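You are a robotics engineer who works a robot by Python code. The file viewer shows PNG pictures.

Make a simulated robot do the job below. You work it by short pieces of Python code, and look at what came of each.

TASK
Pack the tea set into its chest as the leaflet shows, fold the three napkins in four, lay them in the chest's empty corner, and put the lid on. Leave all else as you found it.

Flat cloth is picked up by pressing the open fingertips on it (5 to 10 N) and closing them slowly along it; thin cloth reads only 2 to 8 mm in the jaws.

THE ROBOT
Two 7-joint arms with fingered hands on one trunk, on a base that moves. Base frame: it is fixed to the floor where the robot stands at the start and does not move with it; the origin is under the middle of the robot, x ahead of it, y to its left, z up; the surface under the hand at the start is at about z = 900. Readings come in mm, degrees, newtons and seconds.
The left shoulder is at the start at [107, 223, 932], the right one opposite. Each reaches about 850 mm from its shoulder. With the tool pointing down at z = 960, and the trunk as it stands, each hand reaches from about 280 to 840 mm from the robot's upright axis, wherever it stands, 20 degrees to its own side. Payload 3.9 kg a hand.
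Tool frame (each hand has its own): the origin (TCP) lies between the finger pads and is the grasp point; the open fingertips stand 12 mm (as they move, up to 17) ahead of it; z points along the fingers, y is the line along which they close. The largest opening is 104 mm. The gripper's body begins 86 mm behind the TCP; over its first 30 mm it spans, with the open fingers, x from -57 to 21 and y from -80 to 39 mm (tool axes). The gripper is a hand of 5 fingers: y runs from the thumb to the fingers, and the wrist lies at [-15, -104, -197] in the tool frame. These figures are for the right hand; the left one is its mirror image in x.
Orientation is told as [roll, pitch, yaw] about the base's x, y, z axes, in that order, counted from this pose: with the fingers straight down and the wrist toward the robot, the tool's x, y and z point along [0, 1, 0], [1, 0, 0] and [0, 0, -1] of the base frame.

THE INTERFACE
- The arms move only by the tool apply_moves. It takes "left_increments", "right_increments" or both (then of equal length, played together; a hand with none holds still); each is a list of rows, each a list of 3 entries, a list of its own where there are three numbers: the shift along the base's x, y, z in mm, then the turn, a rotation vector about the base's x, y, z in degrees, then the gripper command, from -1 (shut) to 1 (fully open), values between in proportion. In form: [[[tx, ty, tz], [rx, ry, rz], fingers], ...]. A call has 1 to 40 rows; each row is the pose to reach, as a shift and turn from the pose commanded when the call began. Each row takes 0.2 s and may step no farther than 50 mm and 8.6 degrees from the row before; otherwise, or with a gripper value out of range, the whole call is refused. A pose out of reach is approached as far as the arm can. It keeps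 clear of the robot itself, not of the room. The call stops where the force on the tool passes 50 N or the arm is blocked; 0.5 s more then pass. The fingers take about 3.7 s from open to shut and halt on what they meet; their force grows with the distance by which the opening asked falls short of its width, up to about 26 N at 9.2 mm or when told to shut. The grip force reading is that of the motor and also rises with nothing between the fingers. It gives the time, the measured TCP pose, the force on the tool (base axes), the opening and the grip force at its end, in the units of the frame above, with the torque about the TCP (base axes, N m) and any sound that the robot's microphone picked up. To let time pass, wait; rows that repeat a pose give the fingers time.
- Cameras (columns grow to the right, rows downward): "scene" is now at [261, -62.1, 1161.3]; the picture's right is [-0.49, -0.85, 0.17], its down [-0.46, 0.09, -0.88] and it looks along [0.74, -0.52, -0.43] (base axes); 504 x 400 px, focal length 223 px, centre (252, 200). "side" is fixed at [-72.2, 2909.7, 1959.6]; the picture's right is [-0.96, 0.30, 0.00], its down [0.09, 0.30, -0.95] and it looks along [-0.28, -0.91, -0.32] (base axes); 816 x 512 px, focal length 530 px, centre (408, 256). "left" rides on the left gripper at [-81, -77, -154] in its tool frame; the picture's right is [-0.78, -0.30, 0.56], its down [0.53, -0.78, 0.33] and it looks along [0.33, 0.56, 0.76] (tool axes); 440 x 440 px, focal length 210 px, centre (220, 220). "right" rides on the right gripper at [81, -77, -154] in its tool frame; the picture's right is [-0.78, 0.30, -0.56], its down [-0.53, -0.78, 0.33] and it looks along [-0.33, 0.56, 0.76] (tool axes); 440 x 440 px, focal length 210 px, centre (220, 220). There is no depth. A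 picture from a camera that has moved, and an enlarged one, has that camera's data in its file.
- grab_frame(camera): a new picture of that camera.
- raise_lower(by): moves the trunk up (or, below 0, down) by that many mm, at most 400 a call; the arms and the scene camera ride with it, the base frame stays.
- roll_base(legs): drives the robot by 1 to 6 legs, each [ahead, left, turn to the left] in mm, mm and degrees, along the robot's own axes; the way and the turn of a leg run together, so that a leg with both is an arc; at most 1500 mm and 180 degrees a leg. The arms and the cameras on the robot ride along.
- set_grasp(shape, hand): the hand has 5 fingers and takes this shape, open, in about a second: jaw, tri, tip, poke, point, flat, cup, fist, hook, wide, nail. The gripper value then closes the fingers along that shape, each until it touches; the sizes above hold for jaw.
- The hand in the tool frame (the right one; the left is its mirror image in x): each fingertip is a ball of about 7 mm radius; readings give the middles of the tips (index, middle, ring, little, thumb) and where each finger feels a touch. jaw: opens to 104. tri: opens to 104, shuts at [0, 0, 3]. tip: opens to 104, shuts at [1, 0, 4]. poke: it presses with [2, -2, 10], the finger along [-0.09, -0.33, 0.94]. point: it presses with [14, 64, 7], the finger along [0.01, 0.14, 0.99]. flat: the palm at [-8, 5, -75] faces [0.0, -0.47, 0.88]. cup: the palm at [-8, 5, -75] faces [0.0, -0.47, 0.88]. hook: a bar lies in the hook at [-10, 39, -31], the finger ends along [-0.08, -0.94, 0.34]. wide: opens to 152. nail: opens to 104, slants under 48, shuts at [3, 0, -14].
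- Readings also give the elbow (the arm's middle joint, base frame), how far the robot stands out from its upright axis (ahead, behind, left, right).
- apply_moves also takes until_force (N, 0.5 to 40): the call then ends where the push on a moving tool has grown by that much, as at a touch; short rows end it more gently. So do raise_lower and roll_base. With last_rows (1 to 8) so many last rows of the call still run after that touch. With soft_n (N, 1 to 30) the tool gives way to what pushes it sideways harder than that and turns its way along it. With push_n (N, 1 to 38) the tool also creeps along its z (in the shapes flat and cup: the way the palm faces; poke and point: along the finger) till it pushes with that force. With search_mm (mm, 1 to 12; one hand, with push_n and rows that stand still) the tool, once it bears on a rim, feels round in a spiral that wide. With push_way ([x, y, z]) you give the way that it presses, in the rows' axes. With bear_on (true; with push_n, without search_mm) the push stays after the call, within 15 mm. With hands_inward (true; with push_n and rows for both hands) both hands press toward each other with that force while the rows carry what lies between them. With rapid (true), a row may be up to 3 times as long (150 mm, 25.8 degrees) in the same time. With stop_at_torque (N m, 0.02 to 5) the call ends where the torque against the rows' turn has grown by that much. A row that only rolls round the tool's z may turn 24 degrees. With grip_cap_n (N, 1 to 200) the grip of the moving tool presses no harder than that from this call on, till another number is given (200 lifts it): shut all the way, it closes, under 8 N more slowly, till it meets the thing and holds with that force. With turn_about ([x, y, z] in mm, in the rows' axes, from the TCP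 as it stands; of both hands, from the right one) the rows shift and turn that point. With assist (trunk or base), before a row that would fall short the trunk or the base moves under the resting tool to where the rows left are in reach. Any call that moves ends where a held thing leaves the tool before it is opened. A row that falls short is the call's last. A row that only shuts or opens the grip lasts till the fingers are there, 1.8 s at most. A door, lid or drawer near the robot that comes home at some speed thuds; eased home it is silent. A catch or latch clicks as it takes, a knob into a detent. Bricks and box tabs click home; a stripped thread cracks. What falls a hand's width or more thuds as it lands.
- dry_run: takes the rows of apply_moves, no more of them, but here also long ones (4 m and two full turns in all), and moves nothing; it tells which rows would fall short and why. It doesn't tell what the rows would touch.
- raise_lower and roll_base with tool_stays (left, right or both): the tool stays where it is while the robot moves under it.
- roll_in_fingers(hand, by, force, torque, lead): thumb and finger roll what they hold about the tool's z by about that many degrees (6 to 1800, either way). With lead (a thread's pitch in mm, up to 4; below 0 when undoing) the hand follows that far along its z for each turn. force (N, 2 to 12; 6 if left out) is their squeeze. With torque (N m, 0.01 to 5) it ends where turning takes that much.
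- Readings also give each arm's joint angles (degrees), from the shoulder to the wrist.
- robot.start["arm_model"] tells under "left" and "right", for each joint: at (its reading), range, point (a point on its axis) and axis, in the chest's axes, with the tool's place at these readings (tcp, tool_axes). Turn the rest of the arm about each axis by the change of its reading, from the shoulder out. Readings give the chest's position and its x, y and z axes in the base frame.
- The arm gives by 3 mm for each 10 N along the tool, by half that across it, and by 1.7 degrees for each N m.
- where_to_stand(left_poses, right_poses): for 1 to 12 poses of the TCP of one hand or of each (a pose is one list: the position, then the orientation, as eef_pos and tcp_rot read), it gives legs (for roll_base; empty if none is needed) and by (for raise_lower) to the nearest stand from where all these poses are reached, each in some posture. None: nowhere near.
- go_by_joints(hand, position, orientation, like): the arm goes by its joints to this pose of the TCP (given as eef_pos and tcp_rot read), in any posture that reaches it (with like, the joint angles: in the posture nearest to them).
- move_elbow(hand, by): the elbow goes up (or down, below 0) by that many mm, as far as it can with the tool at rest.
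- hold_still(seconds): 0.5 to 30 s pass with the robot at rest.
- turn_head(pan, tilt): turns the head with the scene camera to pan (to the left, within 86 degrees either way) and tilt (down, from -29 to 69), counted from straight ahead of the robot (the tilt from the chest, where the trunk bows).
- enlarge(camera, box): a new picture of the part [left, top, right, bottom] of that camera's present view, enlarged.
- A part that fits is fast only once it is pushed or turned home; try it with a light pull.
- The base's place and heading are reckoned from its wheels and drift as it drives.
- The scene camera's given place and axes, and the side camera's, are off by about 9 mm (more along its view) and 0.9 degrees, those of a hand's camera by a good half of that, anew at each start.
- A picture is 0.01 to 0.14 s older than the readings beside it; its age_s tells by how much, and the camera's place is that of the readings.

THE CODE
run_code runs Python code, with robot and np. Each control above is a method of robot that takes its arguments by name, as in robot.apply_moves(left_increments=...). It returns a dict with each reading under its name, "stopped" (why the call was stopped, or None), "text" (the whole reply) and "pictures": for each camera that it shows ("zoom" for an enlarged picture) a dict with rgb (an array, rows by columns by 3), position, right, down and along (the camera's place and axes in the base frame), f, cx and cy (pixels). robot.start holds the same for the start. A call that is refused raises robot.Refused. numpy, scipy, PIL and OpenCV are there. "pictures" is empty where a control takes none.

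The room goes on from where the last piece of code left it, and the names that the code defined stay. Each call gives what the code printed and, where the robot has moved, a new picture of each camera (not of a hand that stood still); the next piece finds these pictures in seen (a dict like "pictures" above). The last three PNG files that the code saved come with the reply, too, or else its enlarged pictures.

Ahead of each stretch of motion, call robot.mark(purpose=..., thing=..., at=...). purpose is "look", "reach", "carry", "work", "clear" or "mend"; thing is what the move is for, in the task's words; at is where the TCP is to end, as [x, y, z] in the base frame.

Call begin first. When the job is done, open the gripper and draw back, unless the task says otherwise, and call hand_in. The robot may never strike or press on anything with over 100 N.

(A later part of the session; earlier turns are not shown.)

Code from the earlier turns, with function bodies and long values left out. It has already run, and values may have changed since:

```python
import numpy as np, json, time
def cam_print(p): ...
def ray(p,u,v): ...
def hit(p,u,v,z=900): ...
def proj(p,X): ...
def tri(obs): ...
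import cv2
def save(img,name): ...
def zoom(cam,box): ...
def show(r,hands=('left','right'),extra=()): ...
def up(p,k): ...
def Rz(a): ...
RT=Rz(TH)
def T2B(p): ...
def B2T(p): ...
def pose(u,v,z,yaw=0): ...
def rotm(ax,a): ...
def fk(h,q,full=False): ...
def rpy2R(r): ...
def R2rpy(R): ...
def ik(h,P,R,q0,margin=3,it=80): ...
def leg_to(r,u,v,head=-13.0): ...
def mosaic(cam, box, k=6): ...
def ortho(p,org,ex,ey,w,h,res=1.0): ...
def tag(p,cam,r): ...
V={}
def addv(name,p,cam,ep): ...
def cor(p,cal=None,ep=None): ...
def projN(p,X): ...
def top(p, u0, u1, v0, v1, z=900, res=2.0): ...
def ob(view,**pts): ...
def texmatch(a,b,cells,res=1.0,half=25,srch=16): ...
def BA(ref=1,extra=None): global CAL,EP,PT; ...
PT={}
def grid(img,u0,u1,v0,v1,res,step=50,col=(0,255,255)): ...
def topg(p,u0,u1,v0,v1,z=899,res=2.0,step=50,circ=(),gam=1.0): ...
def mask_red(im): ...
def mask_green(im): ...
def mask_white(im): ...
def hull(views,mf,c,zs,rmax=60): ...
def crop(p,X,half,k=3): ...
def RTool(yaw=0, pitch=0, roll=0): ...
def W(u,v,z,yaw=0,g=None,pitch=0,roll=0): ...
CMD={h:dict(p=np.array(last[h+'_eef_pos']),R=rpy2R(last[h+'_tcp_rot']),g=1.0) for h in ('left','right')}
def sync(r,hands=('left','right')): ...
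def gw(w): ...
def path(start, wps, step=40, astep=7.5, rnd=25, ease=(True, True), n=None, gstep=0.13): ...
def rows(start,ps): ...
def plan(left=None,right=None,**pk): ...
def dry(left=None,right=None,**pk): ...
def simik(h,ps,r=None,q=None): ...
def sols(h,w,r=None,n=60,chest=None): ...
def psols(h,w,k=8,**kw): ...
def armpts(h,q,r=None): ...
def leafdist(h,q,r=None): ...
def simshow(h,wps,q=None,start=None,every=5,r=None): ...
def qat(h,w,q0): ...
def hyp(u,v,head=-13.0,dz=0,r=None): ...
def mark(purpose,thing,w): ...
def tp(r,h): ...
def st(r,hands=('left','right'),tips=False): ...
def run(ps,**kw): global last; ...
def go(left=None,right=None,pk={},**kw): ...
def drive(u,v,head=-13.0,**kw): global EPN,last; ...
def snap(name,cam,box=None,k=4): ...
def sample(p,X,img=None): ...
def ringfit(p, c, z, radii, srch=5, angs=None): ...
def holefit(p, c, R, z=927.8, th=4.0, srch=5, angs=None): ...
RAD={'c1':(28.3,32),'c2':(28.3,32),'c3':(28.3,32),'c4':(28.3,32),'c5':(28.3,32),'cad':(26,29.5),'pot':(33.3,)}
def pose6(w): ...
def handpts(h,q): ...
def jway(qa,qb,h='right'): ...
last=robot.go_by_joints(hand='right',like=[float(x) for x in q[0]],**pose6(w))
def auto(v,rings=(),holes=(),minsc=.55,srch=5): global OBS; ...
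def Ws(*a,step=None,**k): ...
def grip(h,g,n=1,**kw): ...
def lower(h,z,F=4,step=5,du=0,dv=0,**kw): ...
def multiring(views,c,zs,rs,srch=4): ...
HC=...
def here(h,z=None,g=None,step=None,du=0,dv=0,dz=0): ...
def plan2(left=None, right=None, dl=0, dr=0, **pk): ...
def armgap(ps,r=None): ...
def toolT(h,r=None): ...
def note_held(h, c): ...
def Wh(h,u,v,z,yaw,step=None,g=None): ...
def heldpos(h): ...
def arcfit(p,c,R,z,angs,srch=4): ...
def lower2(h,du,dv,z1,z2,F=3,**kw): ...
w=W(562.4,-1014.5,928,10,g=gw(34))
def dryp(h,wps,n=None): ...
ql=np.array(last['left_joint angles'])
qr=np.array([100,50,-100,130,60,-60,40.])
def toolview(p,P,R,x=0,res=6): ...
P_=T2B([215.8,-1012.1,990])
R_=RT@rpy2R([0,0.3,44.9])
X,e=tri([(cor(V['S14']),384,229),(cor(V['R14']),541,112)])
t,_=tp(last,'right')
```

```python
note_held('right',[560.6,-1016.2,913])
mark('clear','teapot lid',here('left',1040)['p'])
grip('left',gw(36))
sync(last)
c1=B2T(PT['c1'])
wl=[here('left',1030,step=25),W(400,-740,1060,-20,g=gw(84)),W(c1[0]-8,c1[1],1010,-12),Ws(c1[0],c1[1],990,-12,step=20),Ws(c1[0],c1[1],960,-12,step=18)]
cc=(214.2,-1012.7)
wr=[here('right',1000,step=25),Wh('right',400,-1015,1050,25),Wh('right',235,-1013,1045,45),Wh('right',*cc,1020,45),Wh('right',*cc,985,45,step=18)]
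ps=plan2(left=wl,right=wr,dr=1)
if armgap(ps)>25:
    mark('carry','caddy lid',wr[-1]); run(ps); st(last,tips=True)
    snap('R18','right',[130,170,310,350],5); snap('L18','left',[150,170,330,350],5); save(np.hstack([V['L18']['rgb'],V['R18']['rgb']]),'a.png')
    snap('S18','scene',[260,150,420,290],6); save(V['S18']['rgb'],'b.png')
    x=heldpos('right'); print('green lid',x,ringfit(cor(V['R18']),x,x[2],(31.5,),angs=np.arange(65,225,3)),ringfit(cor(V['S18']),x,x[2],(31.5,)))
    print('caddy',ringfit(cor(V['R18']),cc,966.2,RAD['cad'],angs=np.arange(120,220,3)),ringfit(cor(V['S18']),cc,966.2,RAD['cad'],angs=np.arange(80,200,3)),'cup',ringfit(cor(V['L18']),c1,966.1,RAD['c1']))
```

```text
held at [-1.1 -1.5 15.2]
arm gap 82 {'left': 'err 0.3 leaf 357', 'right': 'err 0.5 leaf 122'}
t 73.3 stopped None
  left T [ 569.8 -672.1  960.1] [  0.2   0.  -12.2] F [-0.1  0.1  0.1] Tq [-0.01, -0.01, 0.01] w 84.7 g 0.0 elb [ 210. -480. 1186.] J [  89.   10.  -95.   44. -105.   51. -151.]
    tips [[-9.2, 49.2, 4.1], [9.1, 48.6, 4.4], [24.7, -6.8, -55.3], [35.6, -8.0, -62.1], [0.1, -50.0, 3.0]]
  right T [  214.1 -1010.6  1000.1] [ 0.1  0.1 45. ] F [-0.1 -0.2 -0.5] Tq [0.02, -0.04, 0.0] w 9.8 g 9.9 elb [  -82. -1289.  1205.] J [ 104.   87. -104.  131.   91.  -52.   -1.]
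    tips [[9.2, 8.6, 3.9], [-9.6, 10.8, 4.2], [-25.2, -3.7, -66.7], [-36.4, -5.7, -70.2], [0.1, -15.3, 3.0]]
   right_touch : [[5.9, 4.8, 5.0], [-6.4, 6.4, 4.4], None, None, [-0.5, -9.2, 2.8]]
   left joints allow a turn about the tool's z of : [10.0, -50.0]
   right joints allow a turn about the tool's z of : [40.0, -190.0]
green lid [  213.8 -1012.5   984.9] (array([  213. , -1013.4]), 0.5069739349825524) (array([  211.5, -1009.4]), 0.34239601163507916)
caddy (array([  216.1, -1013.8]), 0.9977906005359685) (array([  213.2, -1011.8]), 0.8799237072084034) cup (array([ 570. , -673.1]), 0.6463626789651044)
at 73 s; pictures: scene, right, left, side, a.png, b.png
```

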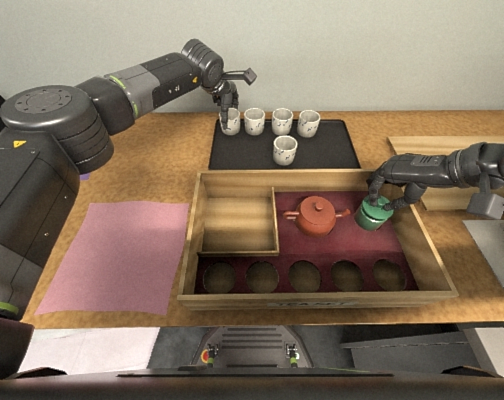

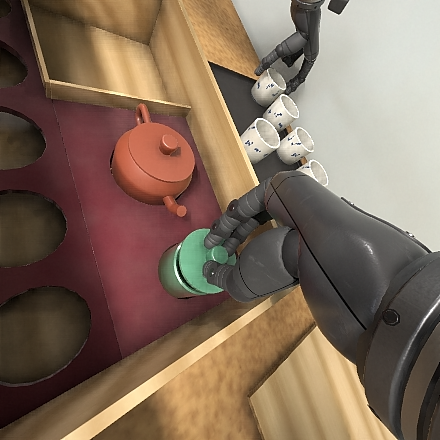

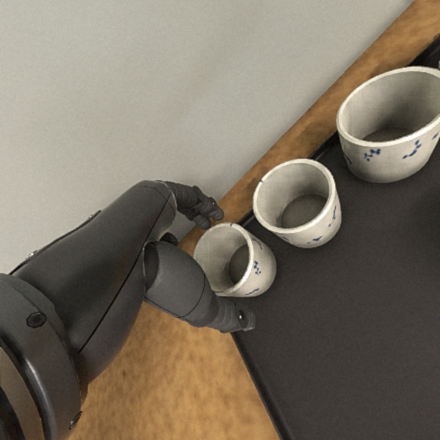

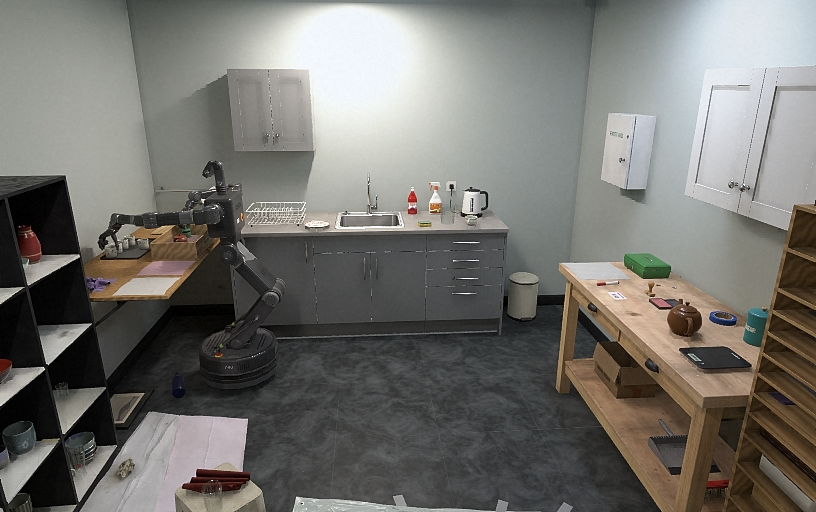

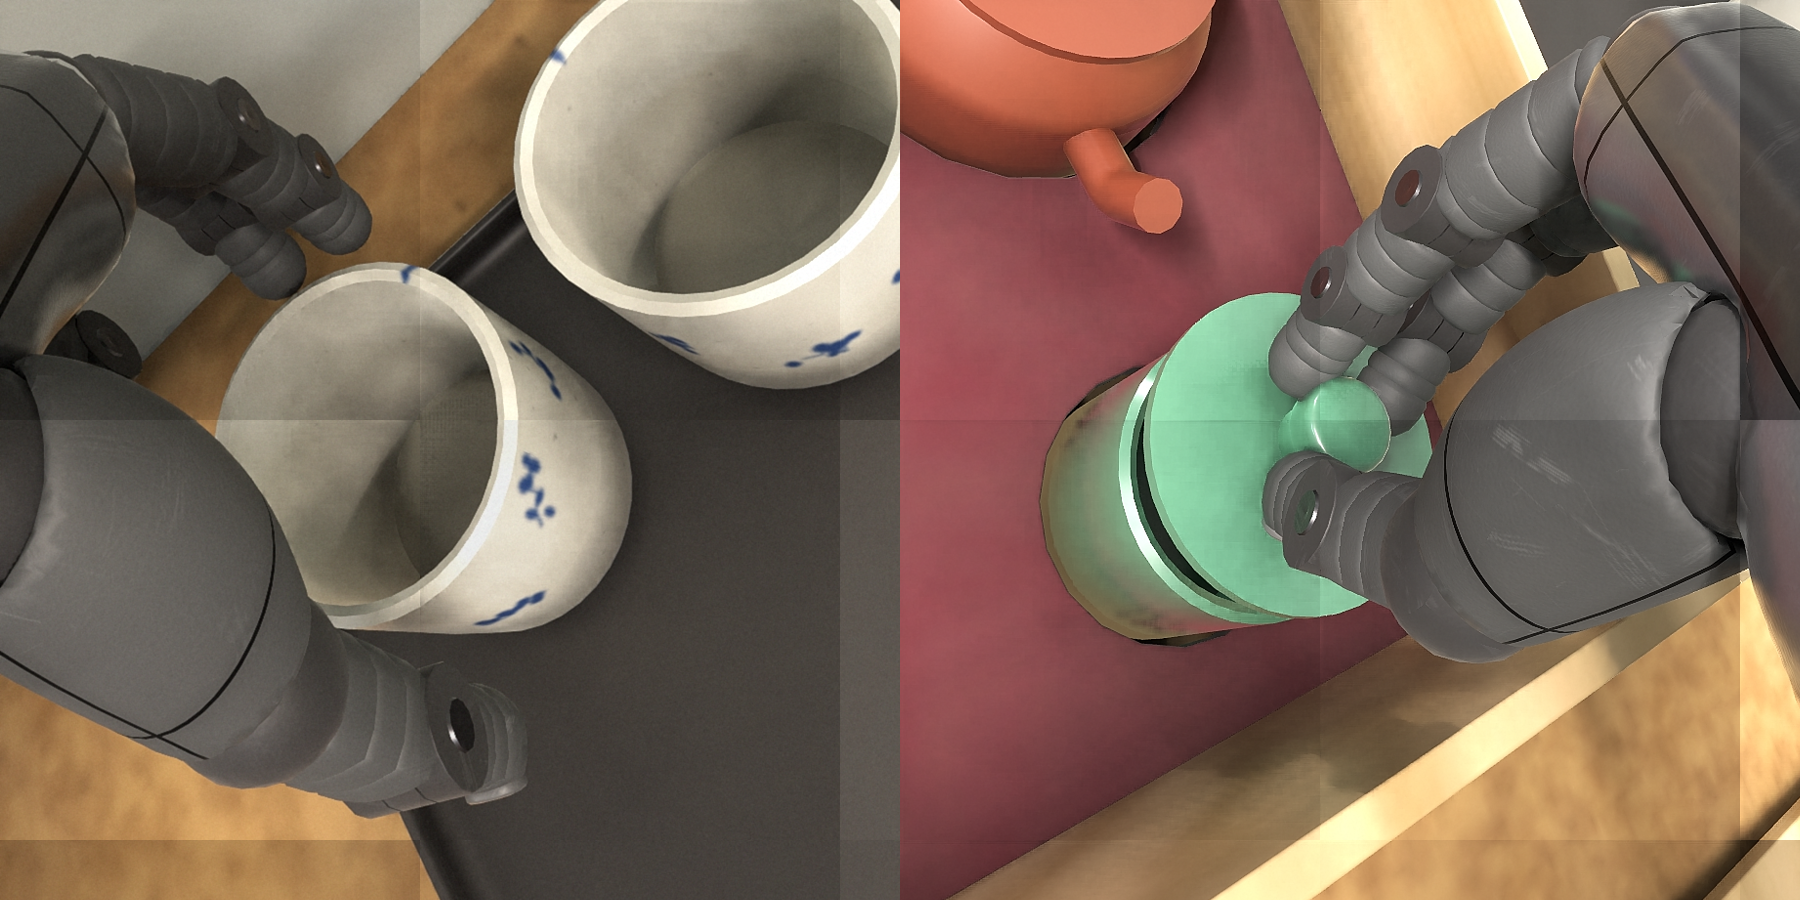

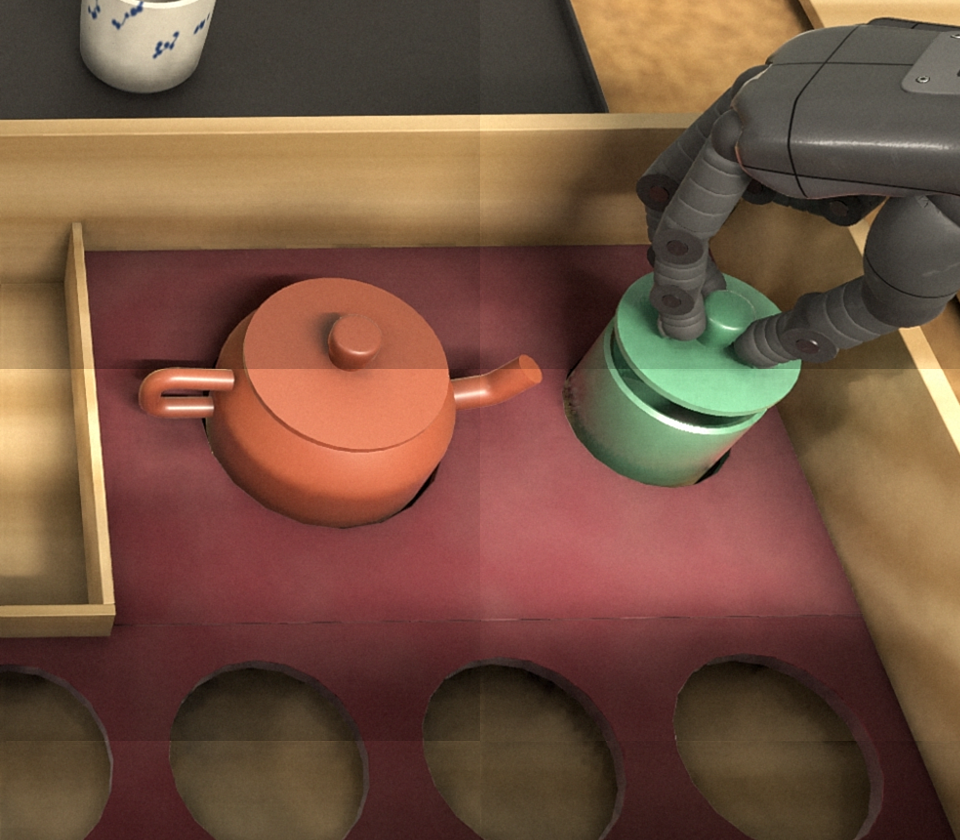

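```python
X,e=tri([(cor(V['R18']),450,424),(cor(V['S18']),729,309)]); print('knob top',B2T(X),e)
ims=[]
for v,cad in (('R18',(216.1,-1013.8)),('S18',(213.2,-1011.8))):
    ims.append(np.hstack([topg(V[v],170,260,-1058,-968,966.2,6,step=10,circ=[(*cad,26),(*cad,29.5)]),topg(V[v],170,260,-1058,-968,984.9,6,step=10,circ=[(*cad,31.5)]),topg(V[v],170,260,-1058,-968,1001.9,6,step=10,circ=[(*cad,8.5)])]))
save(np.vstack(ims),'a.png')
```

```text
knob top [  214.9 -1012.   1000. ] [0.009710662794796546, 0.009710662794830405]
at 73 s; pictures: a.png
```

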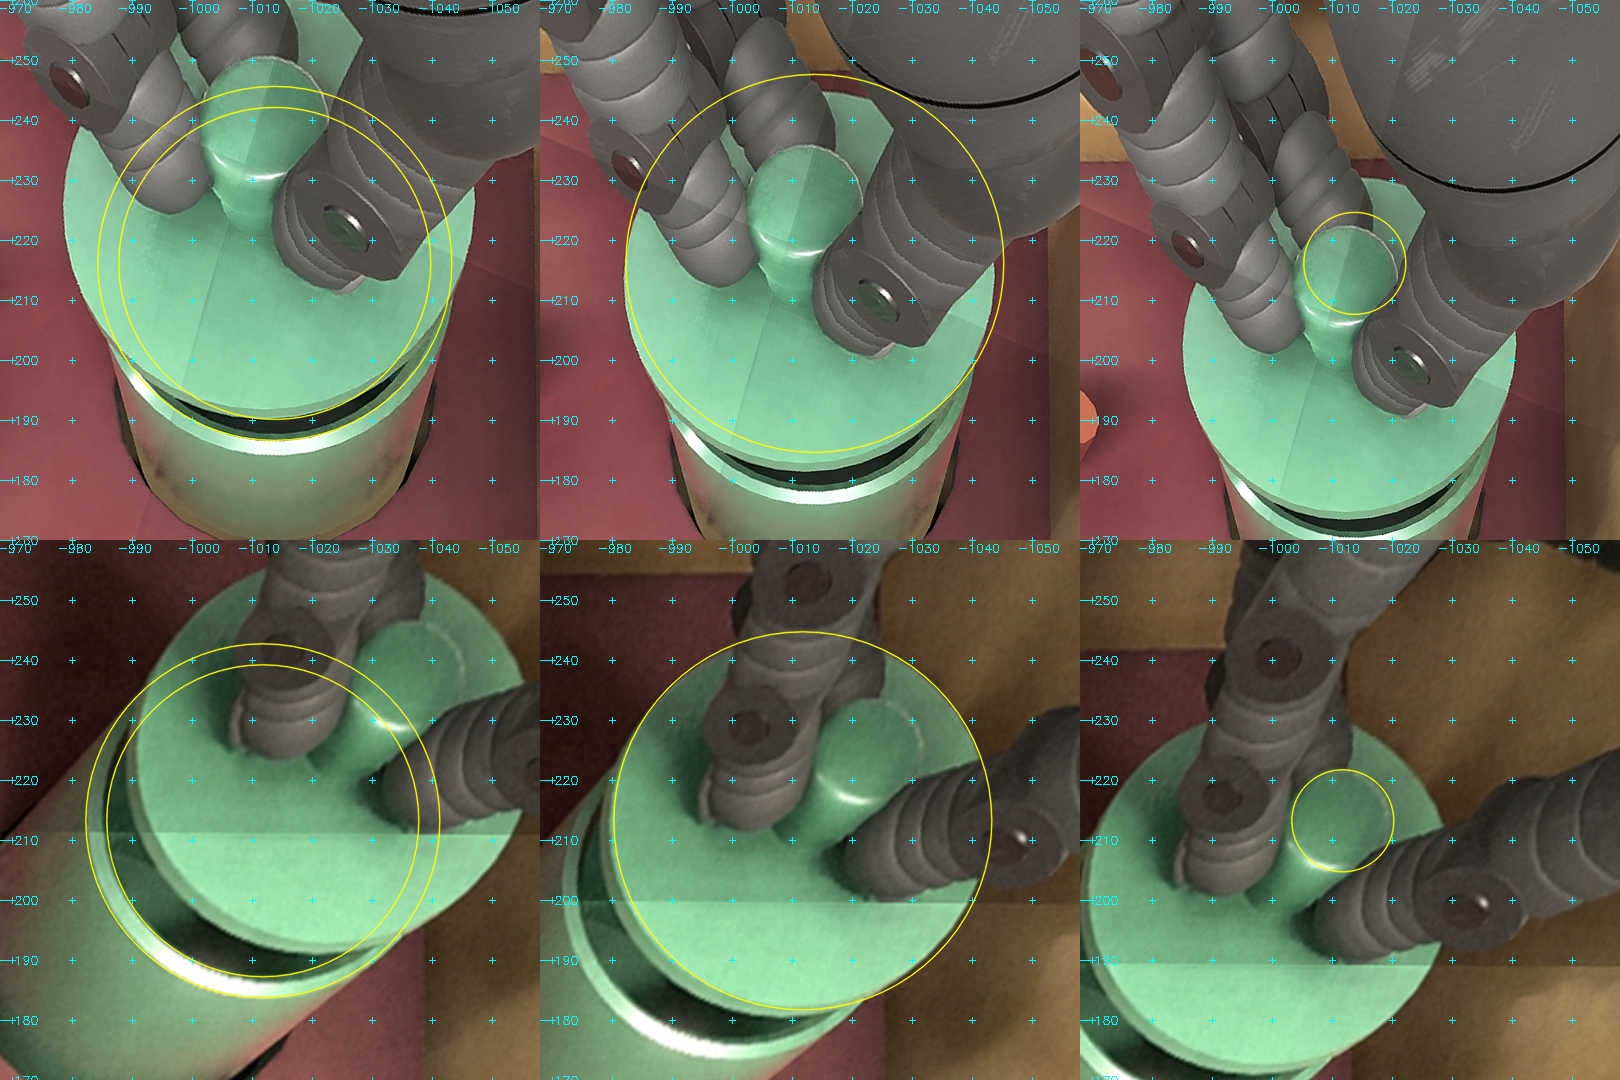

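```python
sync(last)
mark('carry','caddy lid',here('right',985)['p'])
lower2('right',0.6,-0.9,995,980,F=3); print(heldpos('right'))
snap('R19','right',[130,170,310,350],5); snap('S19','scene',[340,180,410,245],6)
mark('reach','cup',CMD['left'])
w=here('left',du=1.0,dv=-0.8); run({'left':[dict(w,g=gw(78)),dict(w,g=gw(48))]},grip_cap_n=12); st(last,['left'],True)
snap('L19','left',[150,170,330,350],5); c,sc=ringfit(cor(V['L19']),c1,966.1,RAD['c1']); print(c,sc)
save(np.hstack([V['L19']['rgb'],V['R19']['rgb']]),'a.png'); save(cv2.resize(V['S19']['rgb'],None,fx=2,fy=2,interpolation=cv2.INTER_CUBIC),'b.png')
```

```text
!! ended off the aim stopped in row 4 (right hand): the force on the tool changed by as much as was asked; the commanded pose now lies on the row's line, as far along as the tool got {'right': array([ 0.3, -0.3,  4.3])}
t 74.9 stopped stopped in row 4 (right hand): the force on the tool changed by as much as was asked; the commanded pose now lies on the row's line, as far along as the tool got
  right T [  215.  -1011.9   984.3] [ 0.1  0.1 45. ] F [-0.1 -0.1  1.2] Tq [0.02, -0.04, 0.0] w 9.6 g 10.4 elb [  -81. -1288.  1204.] J [ 102.   87. -105.  131.   89.  -50.   -2.]
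   right_touch : [[5.6, 4.8, 3.9], [-6.0, 5.7, 4.6], None, None, [0.0, -10.7, 2.5]]
   right joints allow a turn about the tool's z of : [50.0, -190.0]
   stopped in row 4 (right hand) : the force on the tool changed by as much as was asked; the commanded pose now lies on the row's line, as far along as the tool got
[  214.7 -1013.8   969.1]
t 76.3 stopped None
  left T [ 570.8 -673.2  959.1] [  0.2   0.  -12.2] F [-0.1  0.3  0.1] Tq [-0.03, 0.01, -0.01] w 55.2 g 12.0 elb [ 210. -482. 1185.] J [  89.   10.  -95.   44. -105.   51. -151.]
    tips [[-8.9, 33.8, 4.5], [9.0, 34.2, 3.5], [24.8, -6.9, -60.4], [34.9, -8.0, -65.6], [0.0, -37.0, 2.8]]
   left_touch : [[-8.4, 28.8, 4.5], [6.7, 28.5, 3.4], None, None, [-1.1, -32.2, 3.3]]
   right_touch : [[7.1, 5.8, 3.9], [-5.8, 5.8, 3.8], None, None, [0.6, -10.1, 2.8]]
   left joints allow a turn about the tool's z of : [10.0, -50.0]
[ 569.7 -673. ] 0.6050591402463626
at 76 s; pictures: scene, right, left, side, a.png, b.png
```

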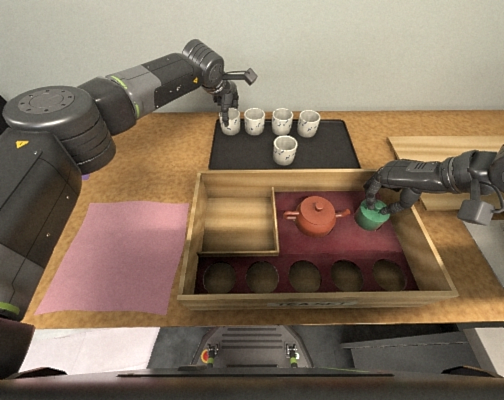

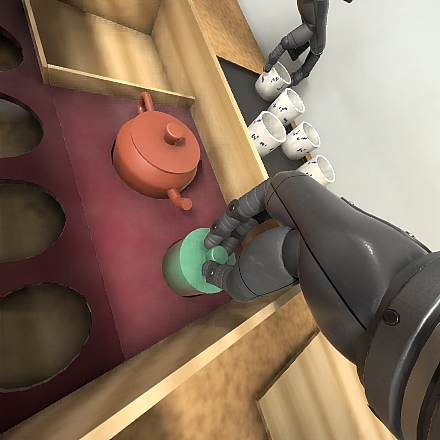

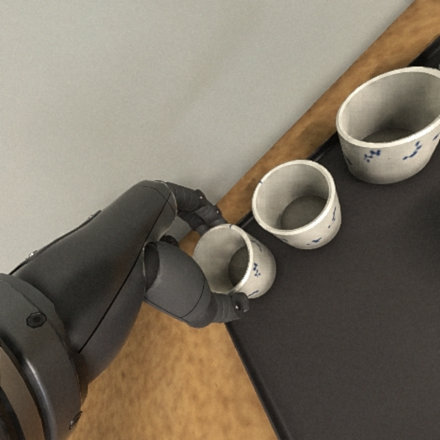

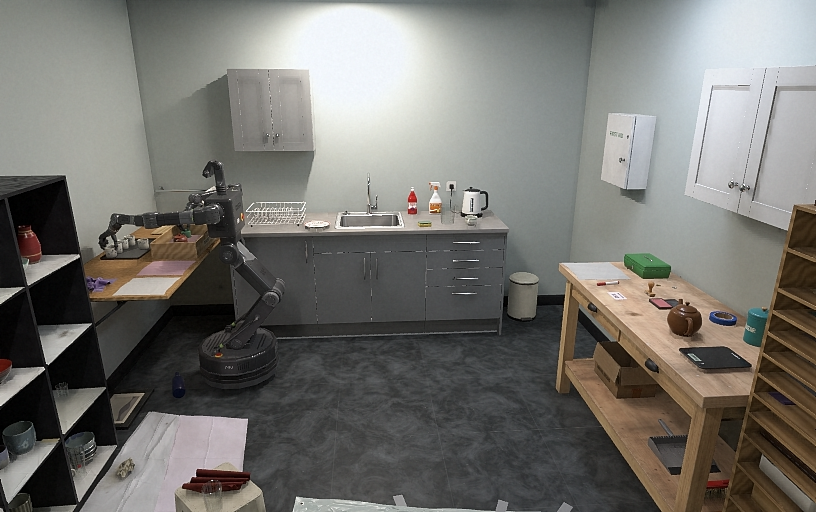

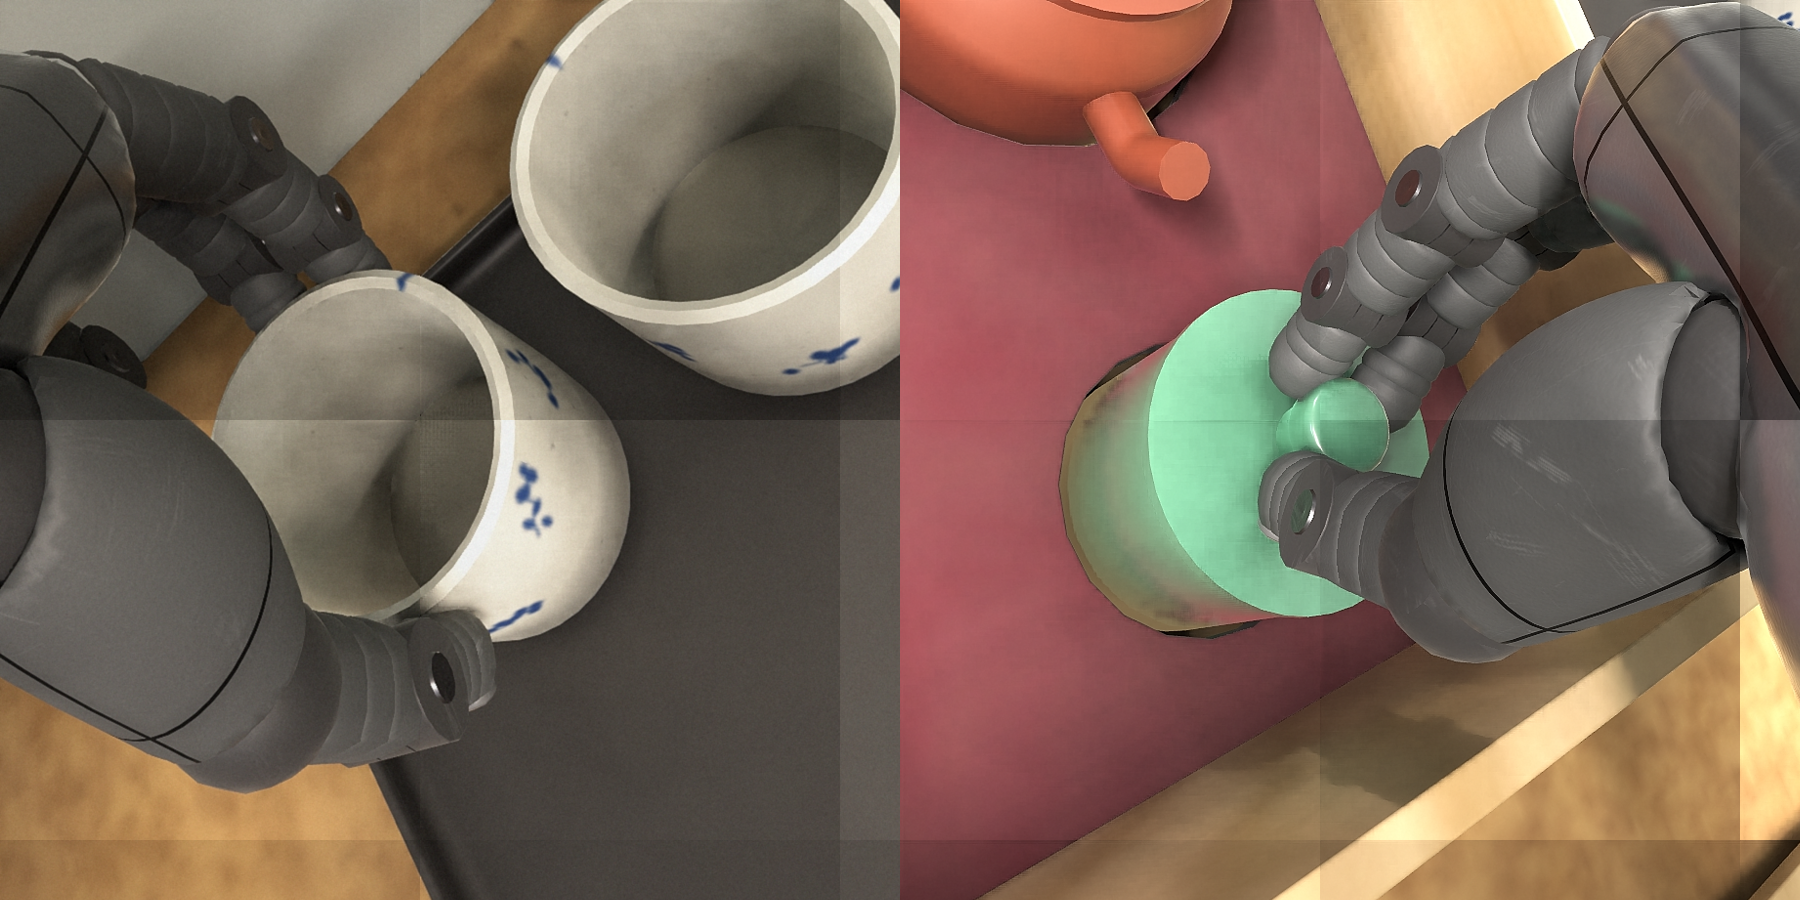

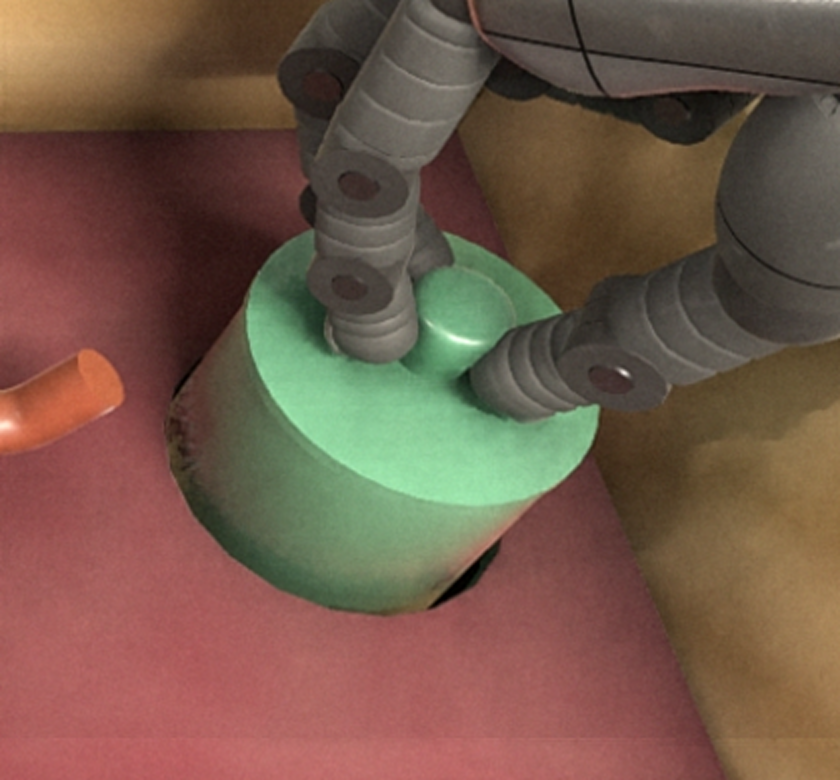

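```python
note_held('left',[*c,966.1])
mark('clear','caddy lid',here('right',1040)['p'])
grip('right',gw(36))
sync(last)
c4=B2T(PT['c4'])
wr=[here('right',1030,step=25),W(400,-970,1060,20,g=gw(84)),W(c4[0]-8,c4[1],1010,5),Ws(c4[0]+1,c4[1],990,5,step=20),Ws(c4[0]+1,c4[1],959.3,5,step=18)]
wl=[here('left',1040,step=28),Wh('left',480,-700,1092,-22),Wh('left',130,-820,1092,-52),Wh('left',*HC['h3'],1070,-55),Wh('left',*HC['h3'],1003,-55,step=22)]
ps=plan2(left=wl,right=wr,dl=0)
d=robot.dry_run(**{h+'_increments':rows(CMD[h],p) for h,p in ps.items()}); print(d['text'].split('\n')[0])
if armgap(ps)>25 and 'every row' in d['text']:
    mark('carry','cup',wl[-1]); run(ps); st(last,tips=True)
    snap('R20','right',[130,170,310,350],5); snap('L20','left',[150,170,330,350],5); save(np.hstack([V['L20']['rgb'],V['R20']['rgb']]),'a.png')
    x=heldpos('left'); print('cup',x,ringfit(cor(V['L20']),x,x[2],RAD['c1']))
    print('hole',arcfit(cor(V['L20']),HC['h3'],34,928,np.arange(110,230,3)),'c4',ringfit(cor(V['R20']),c4,966.1,RAD['c1']))
    save(np.hstack([topg(V['L20'],30,135,-900,-795,928,6,step=10,circ=[(*HC['h3'],34)],gam=.7),topg(V['L20'],30,135,-900,-795,x[2]-60,6,step=10,circ=[(*x[:2],30.5)],gam=.7)]),'b.png')
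```

```text
held at [-0.  -1.1 -7. ]
every row is in reach
arm gap 75 {'left': 'err 0.3 leaf 412', 'right': 'err 0.4 leaf 128'}
t 82.8 stopped None
  left T [  82.6 -847.5  996.5] [  0.1   0.1 -54.9] F [-0.1  0.1 -1.1] Tq [0.0, -0.01, 0.01] w 54.4 g 12.0 elb [ 209. -512. 1251.] J [ 100.    4.  -97.  135. -126.   73.  -95.]
    tips [[-8.7, 32.8, 4.2], [9.5, 32.8, 3.9], [25.0, -5.7, -64.4], [37.0, -4.8, -71.1], [-0.4, -37.9, 2.8]]
  right T [ 558.1 -921.2  959. ] [-0.4 -0.3  5.2] F [-0.2 -0.  -0.1] Tq [-0.01, -0.04, 0.0] w 84.7 g 0.1 elb [  187. -1083.  1202.] J [  92.   25. -102.   57.   75.  -49.   36.]
    tips [[8.5, 47.9, 4.0], [-8.7, 48.7, 4.8], [-24.9, -6.4, -54.9], [-35.5, -7.7, -62.0], [0.1, -49.7, 3.6]]
   left_touch : [[-8.0, 29.0, 4.3], [6.9, 29.6, 4.1], None, None, [-1.5, -32.3, 2.9]]
   left joints allow a turn about the tool's z of : [40.0, -40.0]
   right joints allow a turn about the tool's z of : [60.0, -50.0]
cup [  81.9 -846.6 1003.5] (array([  81.8, -846.2]), 0.6905657132367935)
hole (array([  85.5, -845.6]), 0.13727692320364474) c4 (array([ 557. , -921.6]), 0.6046949990019869)
at 83 s; pictures: scene, right, left, side, a.png, b.png
```

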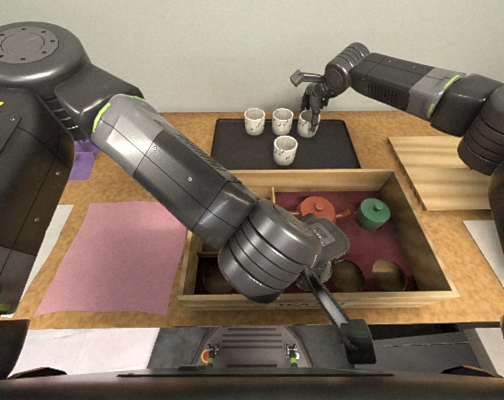

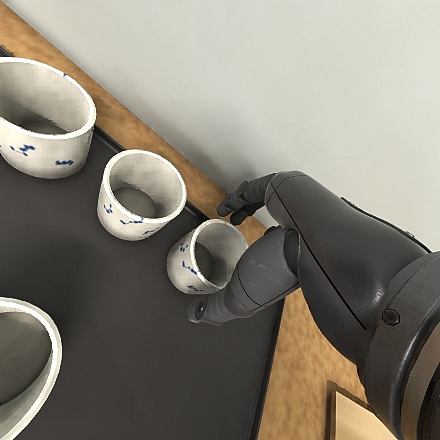

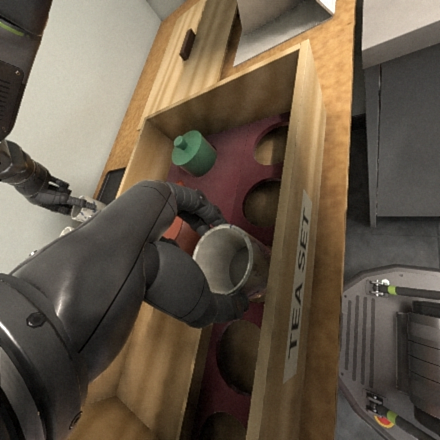

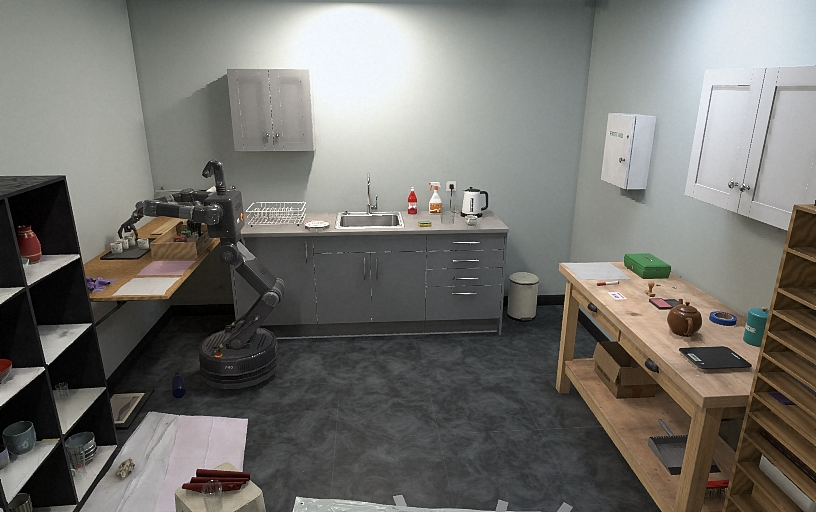

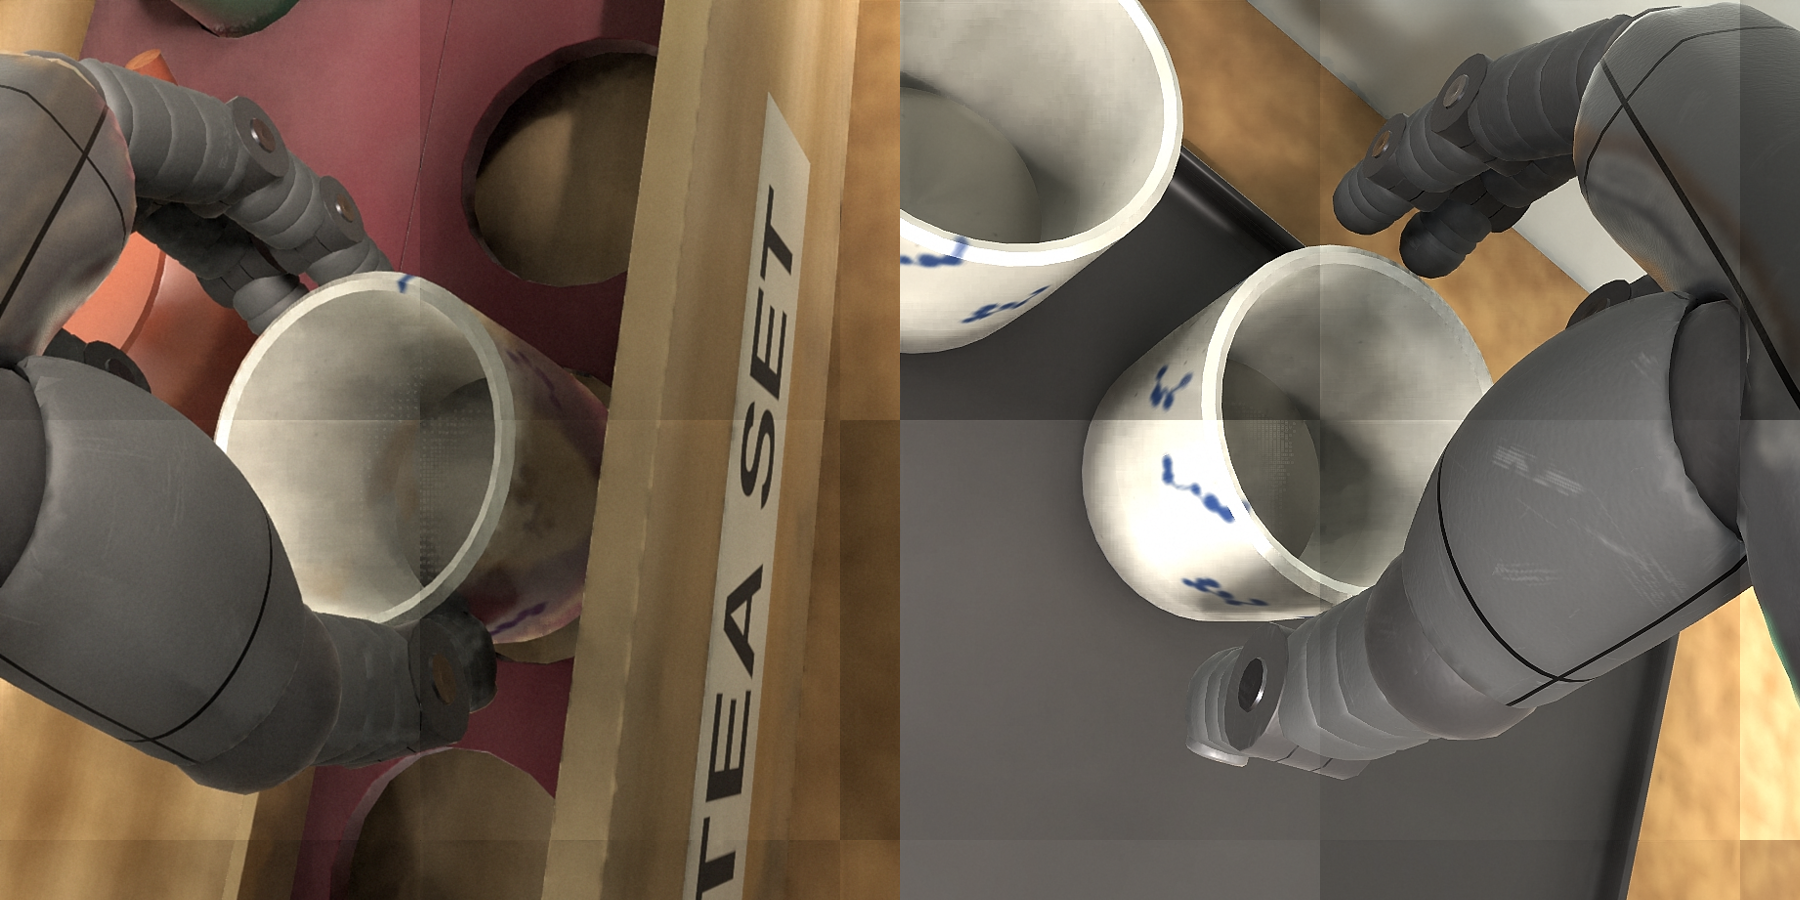

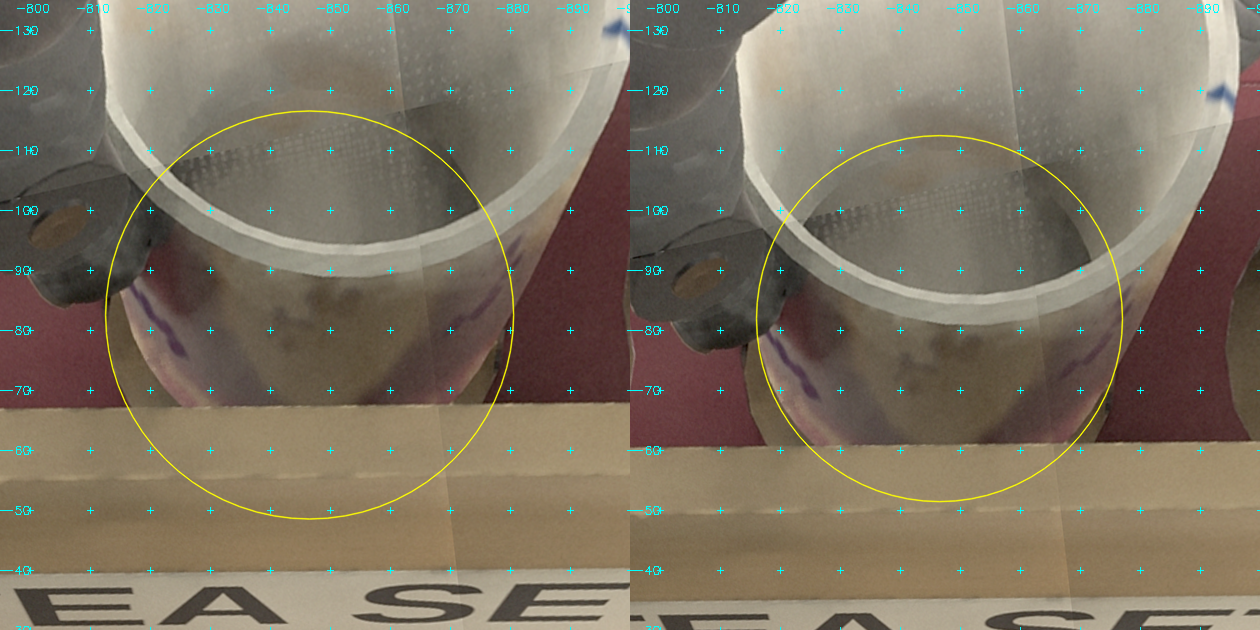

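```python
sync(last)
mark('carry','cup',here('left',961)['p'])
lower2('left',0.6,-0.2,991,956,F=3); print(heldpos('left'))
snap('L21','left',[150,170,330,350],5)
mark('reach','cup',CMD['right'])
w=here('right'); run({'right':[dict(w,g=gw(48))]},grip_cap_n=12); st(last,['right'],True)
snap('R21','right',[130,170,310,350],5); cr,sc=ringfit(cor(V['R21']),c4,966.1,RAD['c1']); print(cr,sc)
save(np.hstack([V['L21']['rgb'],V['R21']['rgb']]),'a.png')
```

```text
!! ended off the aim stopped in row 9 (left hand): the force on the tool changed by as much as was asked; the commanded pose now lies on the row's line, as far along as the tool got {'left': array([ 1.1, -0.3,  5.3])}
t 85.3 stopped stopped in row 9 (left hand): the force on the tool changed by as much as was asked; the commanded pose now lies on the row's line, as far along as the tool got
  left T [  84.2 -848.   961.3] [  0.1   0.2 -54.9] F [-0.2  0.1 -0.7] Tq [-0.04, -0.02, 0.01] w 54.3 g 11.8 elb [ 212. -517. 1225.] J [  96.    4. -103.  134. -133.   72.  -94.]
   left_touch : [[-8.4, 28.1, 4.1], [6.8, 27.5, 4.0], None, None, [-1.8, -32.9, 3.4]]
   left joints allow a turn about the tool's z of : [50.0, -40.0]
   stopped in row 9 (left hand) : the force on the tool changed by as much as was asked; the commanded pose now lies on the row's line, as far along as the tool got
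[  83.6 -847.1  968.3]
t 86.9 stopped None
  right T [ 558.2 -921.1  958.5] [-0.4 -0.2  5.2] F [ 0.  -0.2 -0.1] Tq [0.03, -0.03, 0.02] w 54.7 g 12.3 elb [  187. -1083.  1202.] J [  92.   25. -102.   57.   75.  -49.   36.]
    tips [[8.8, 33.7, 3.6], [-8.7, 34.0, 2.9], [-24.9, -6.7, -61.3], [-35.6, -7.4, -65.8], [-0.2, -36.6, 2.5]]
   left_mean force : [-0.24, 0.15, -0.83]
   left_touch : [[-8.4, 27.8, 4.7], [6.9, 28.6, 4.0], None, None, [-1.7, -33.2, 3.3]]
   right_mean force : [-0.13, -0.14, -0.04]
   right_touch : [[6.0, 29.1, 4.1], [-9.2, 28.7, 2.7], None, None, [0.1, -31.7, 2.7]]
   right joints allow a turn about the tool's z of : [70.0, -50.0]
[ 556.4 -921.7] 0.6009662601925019
at 87 s; pictures: scene, right, left, side, a.png
```

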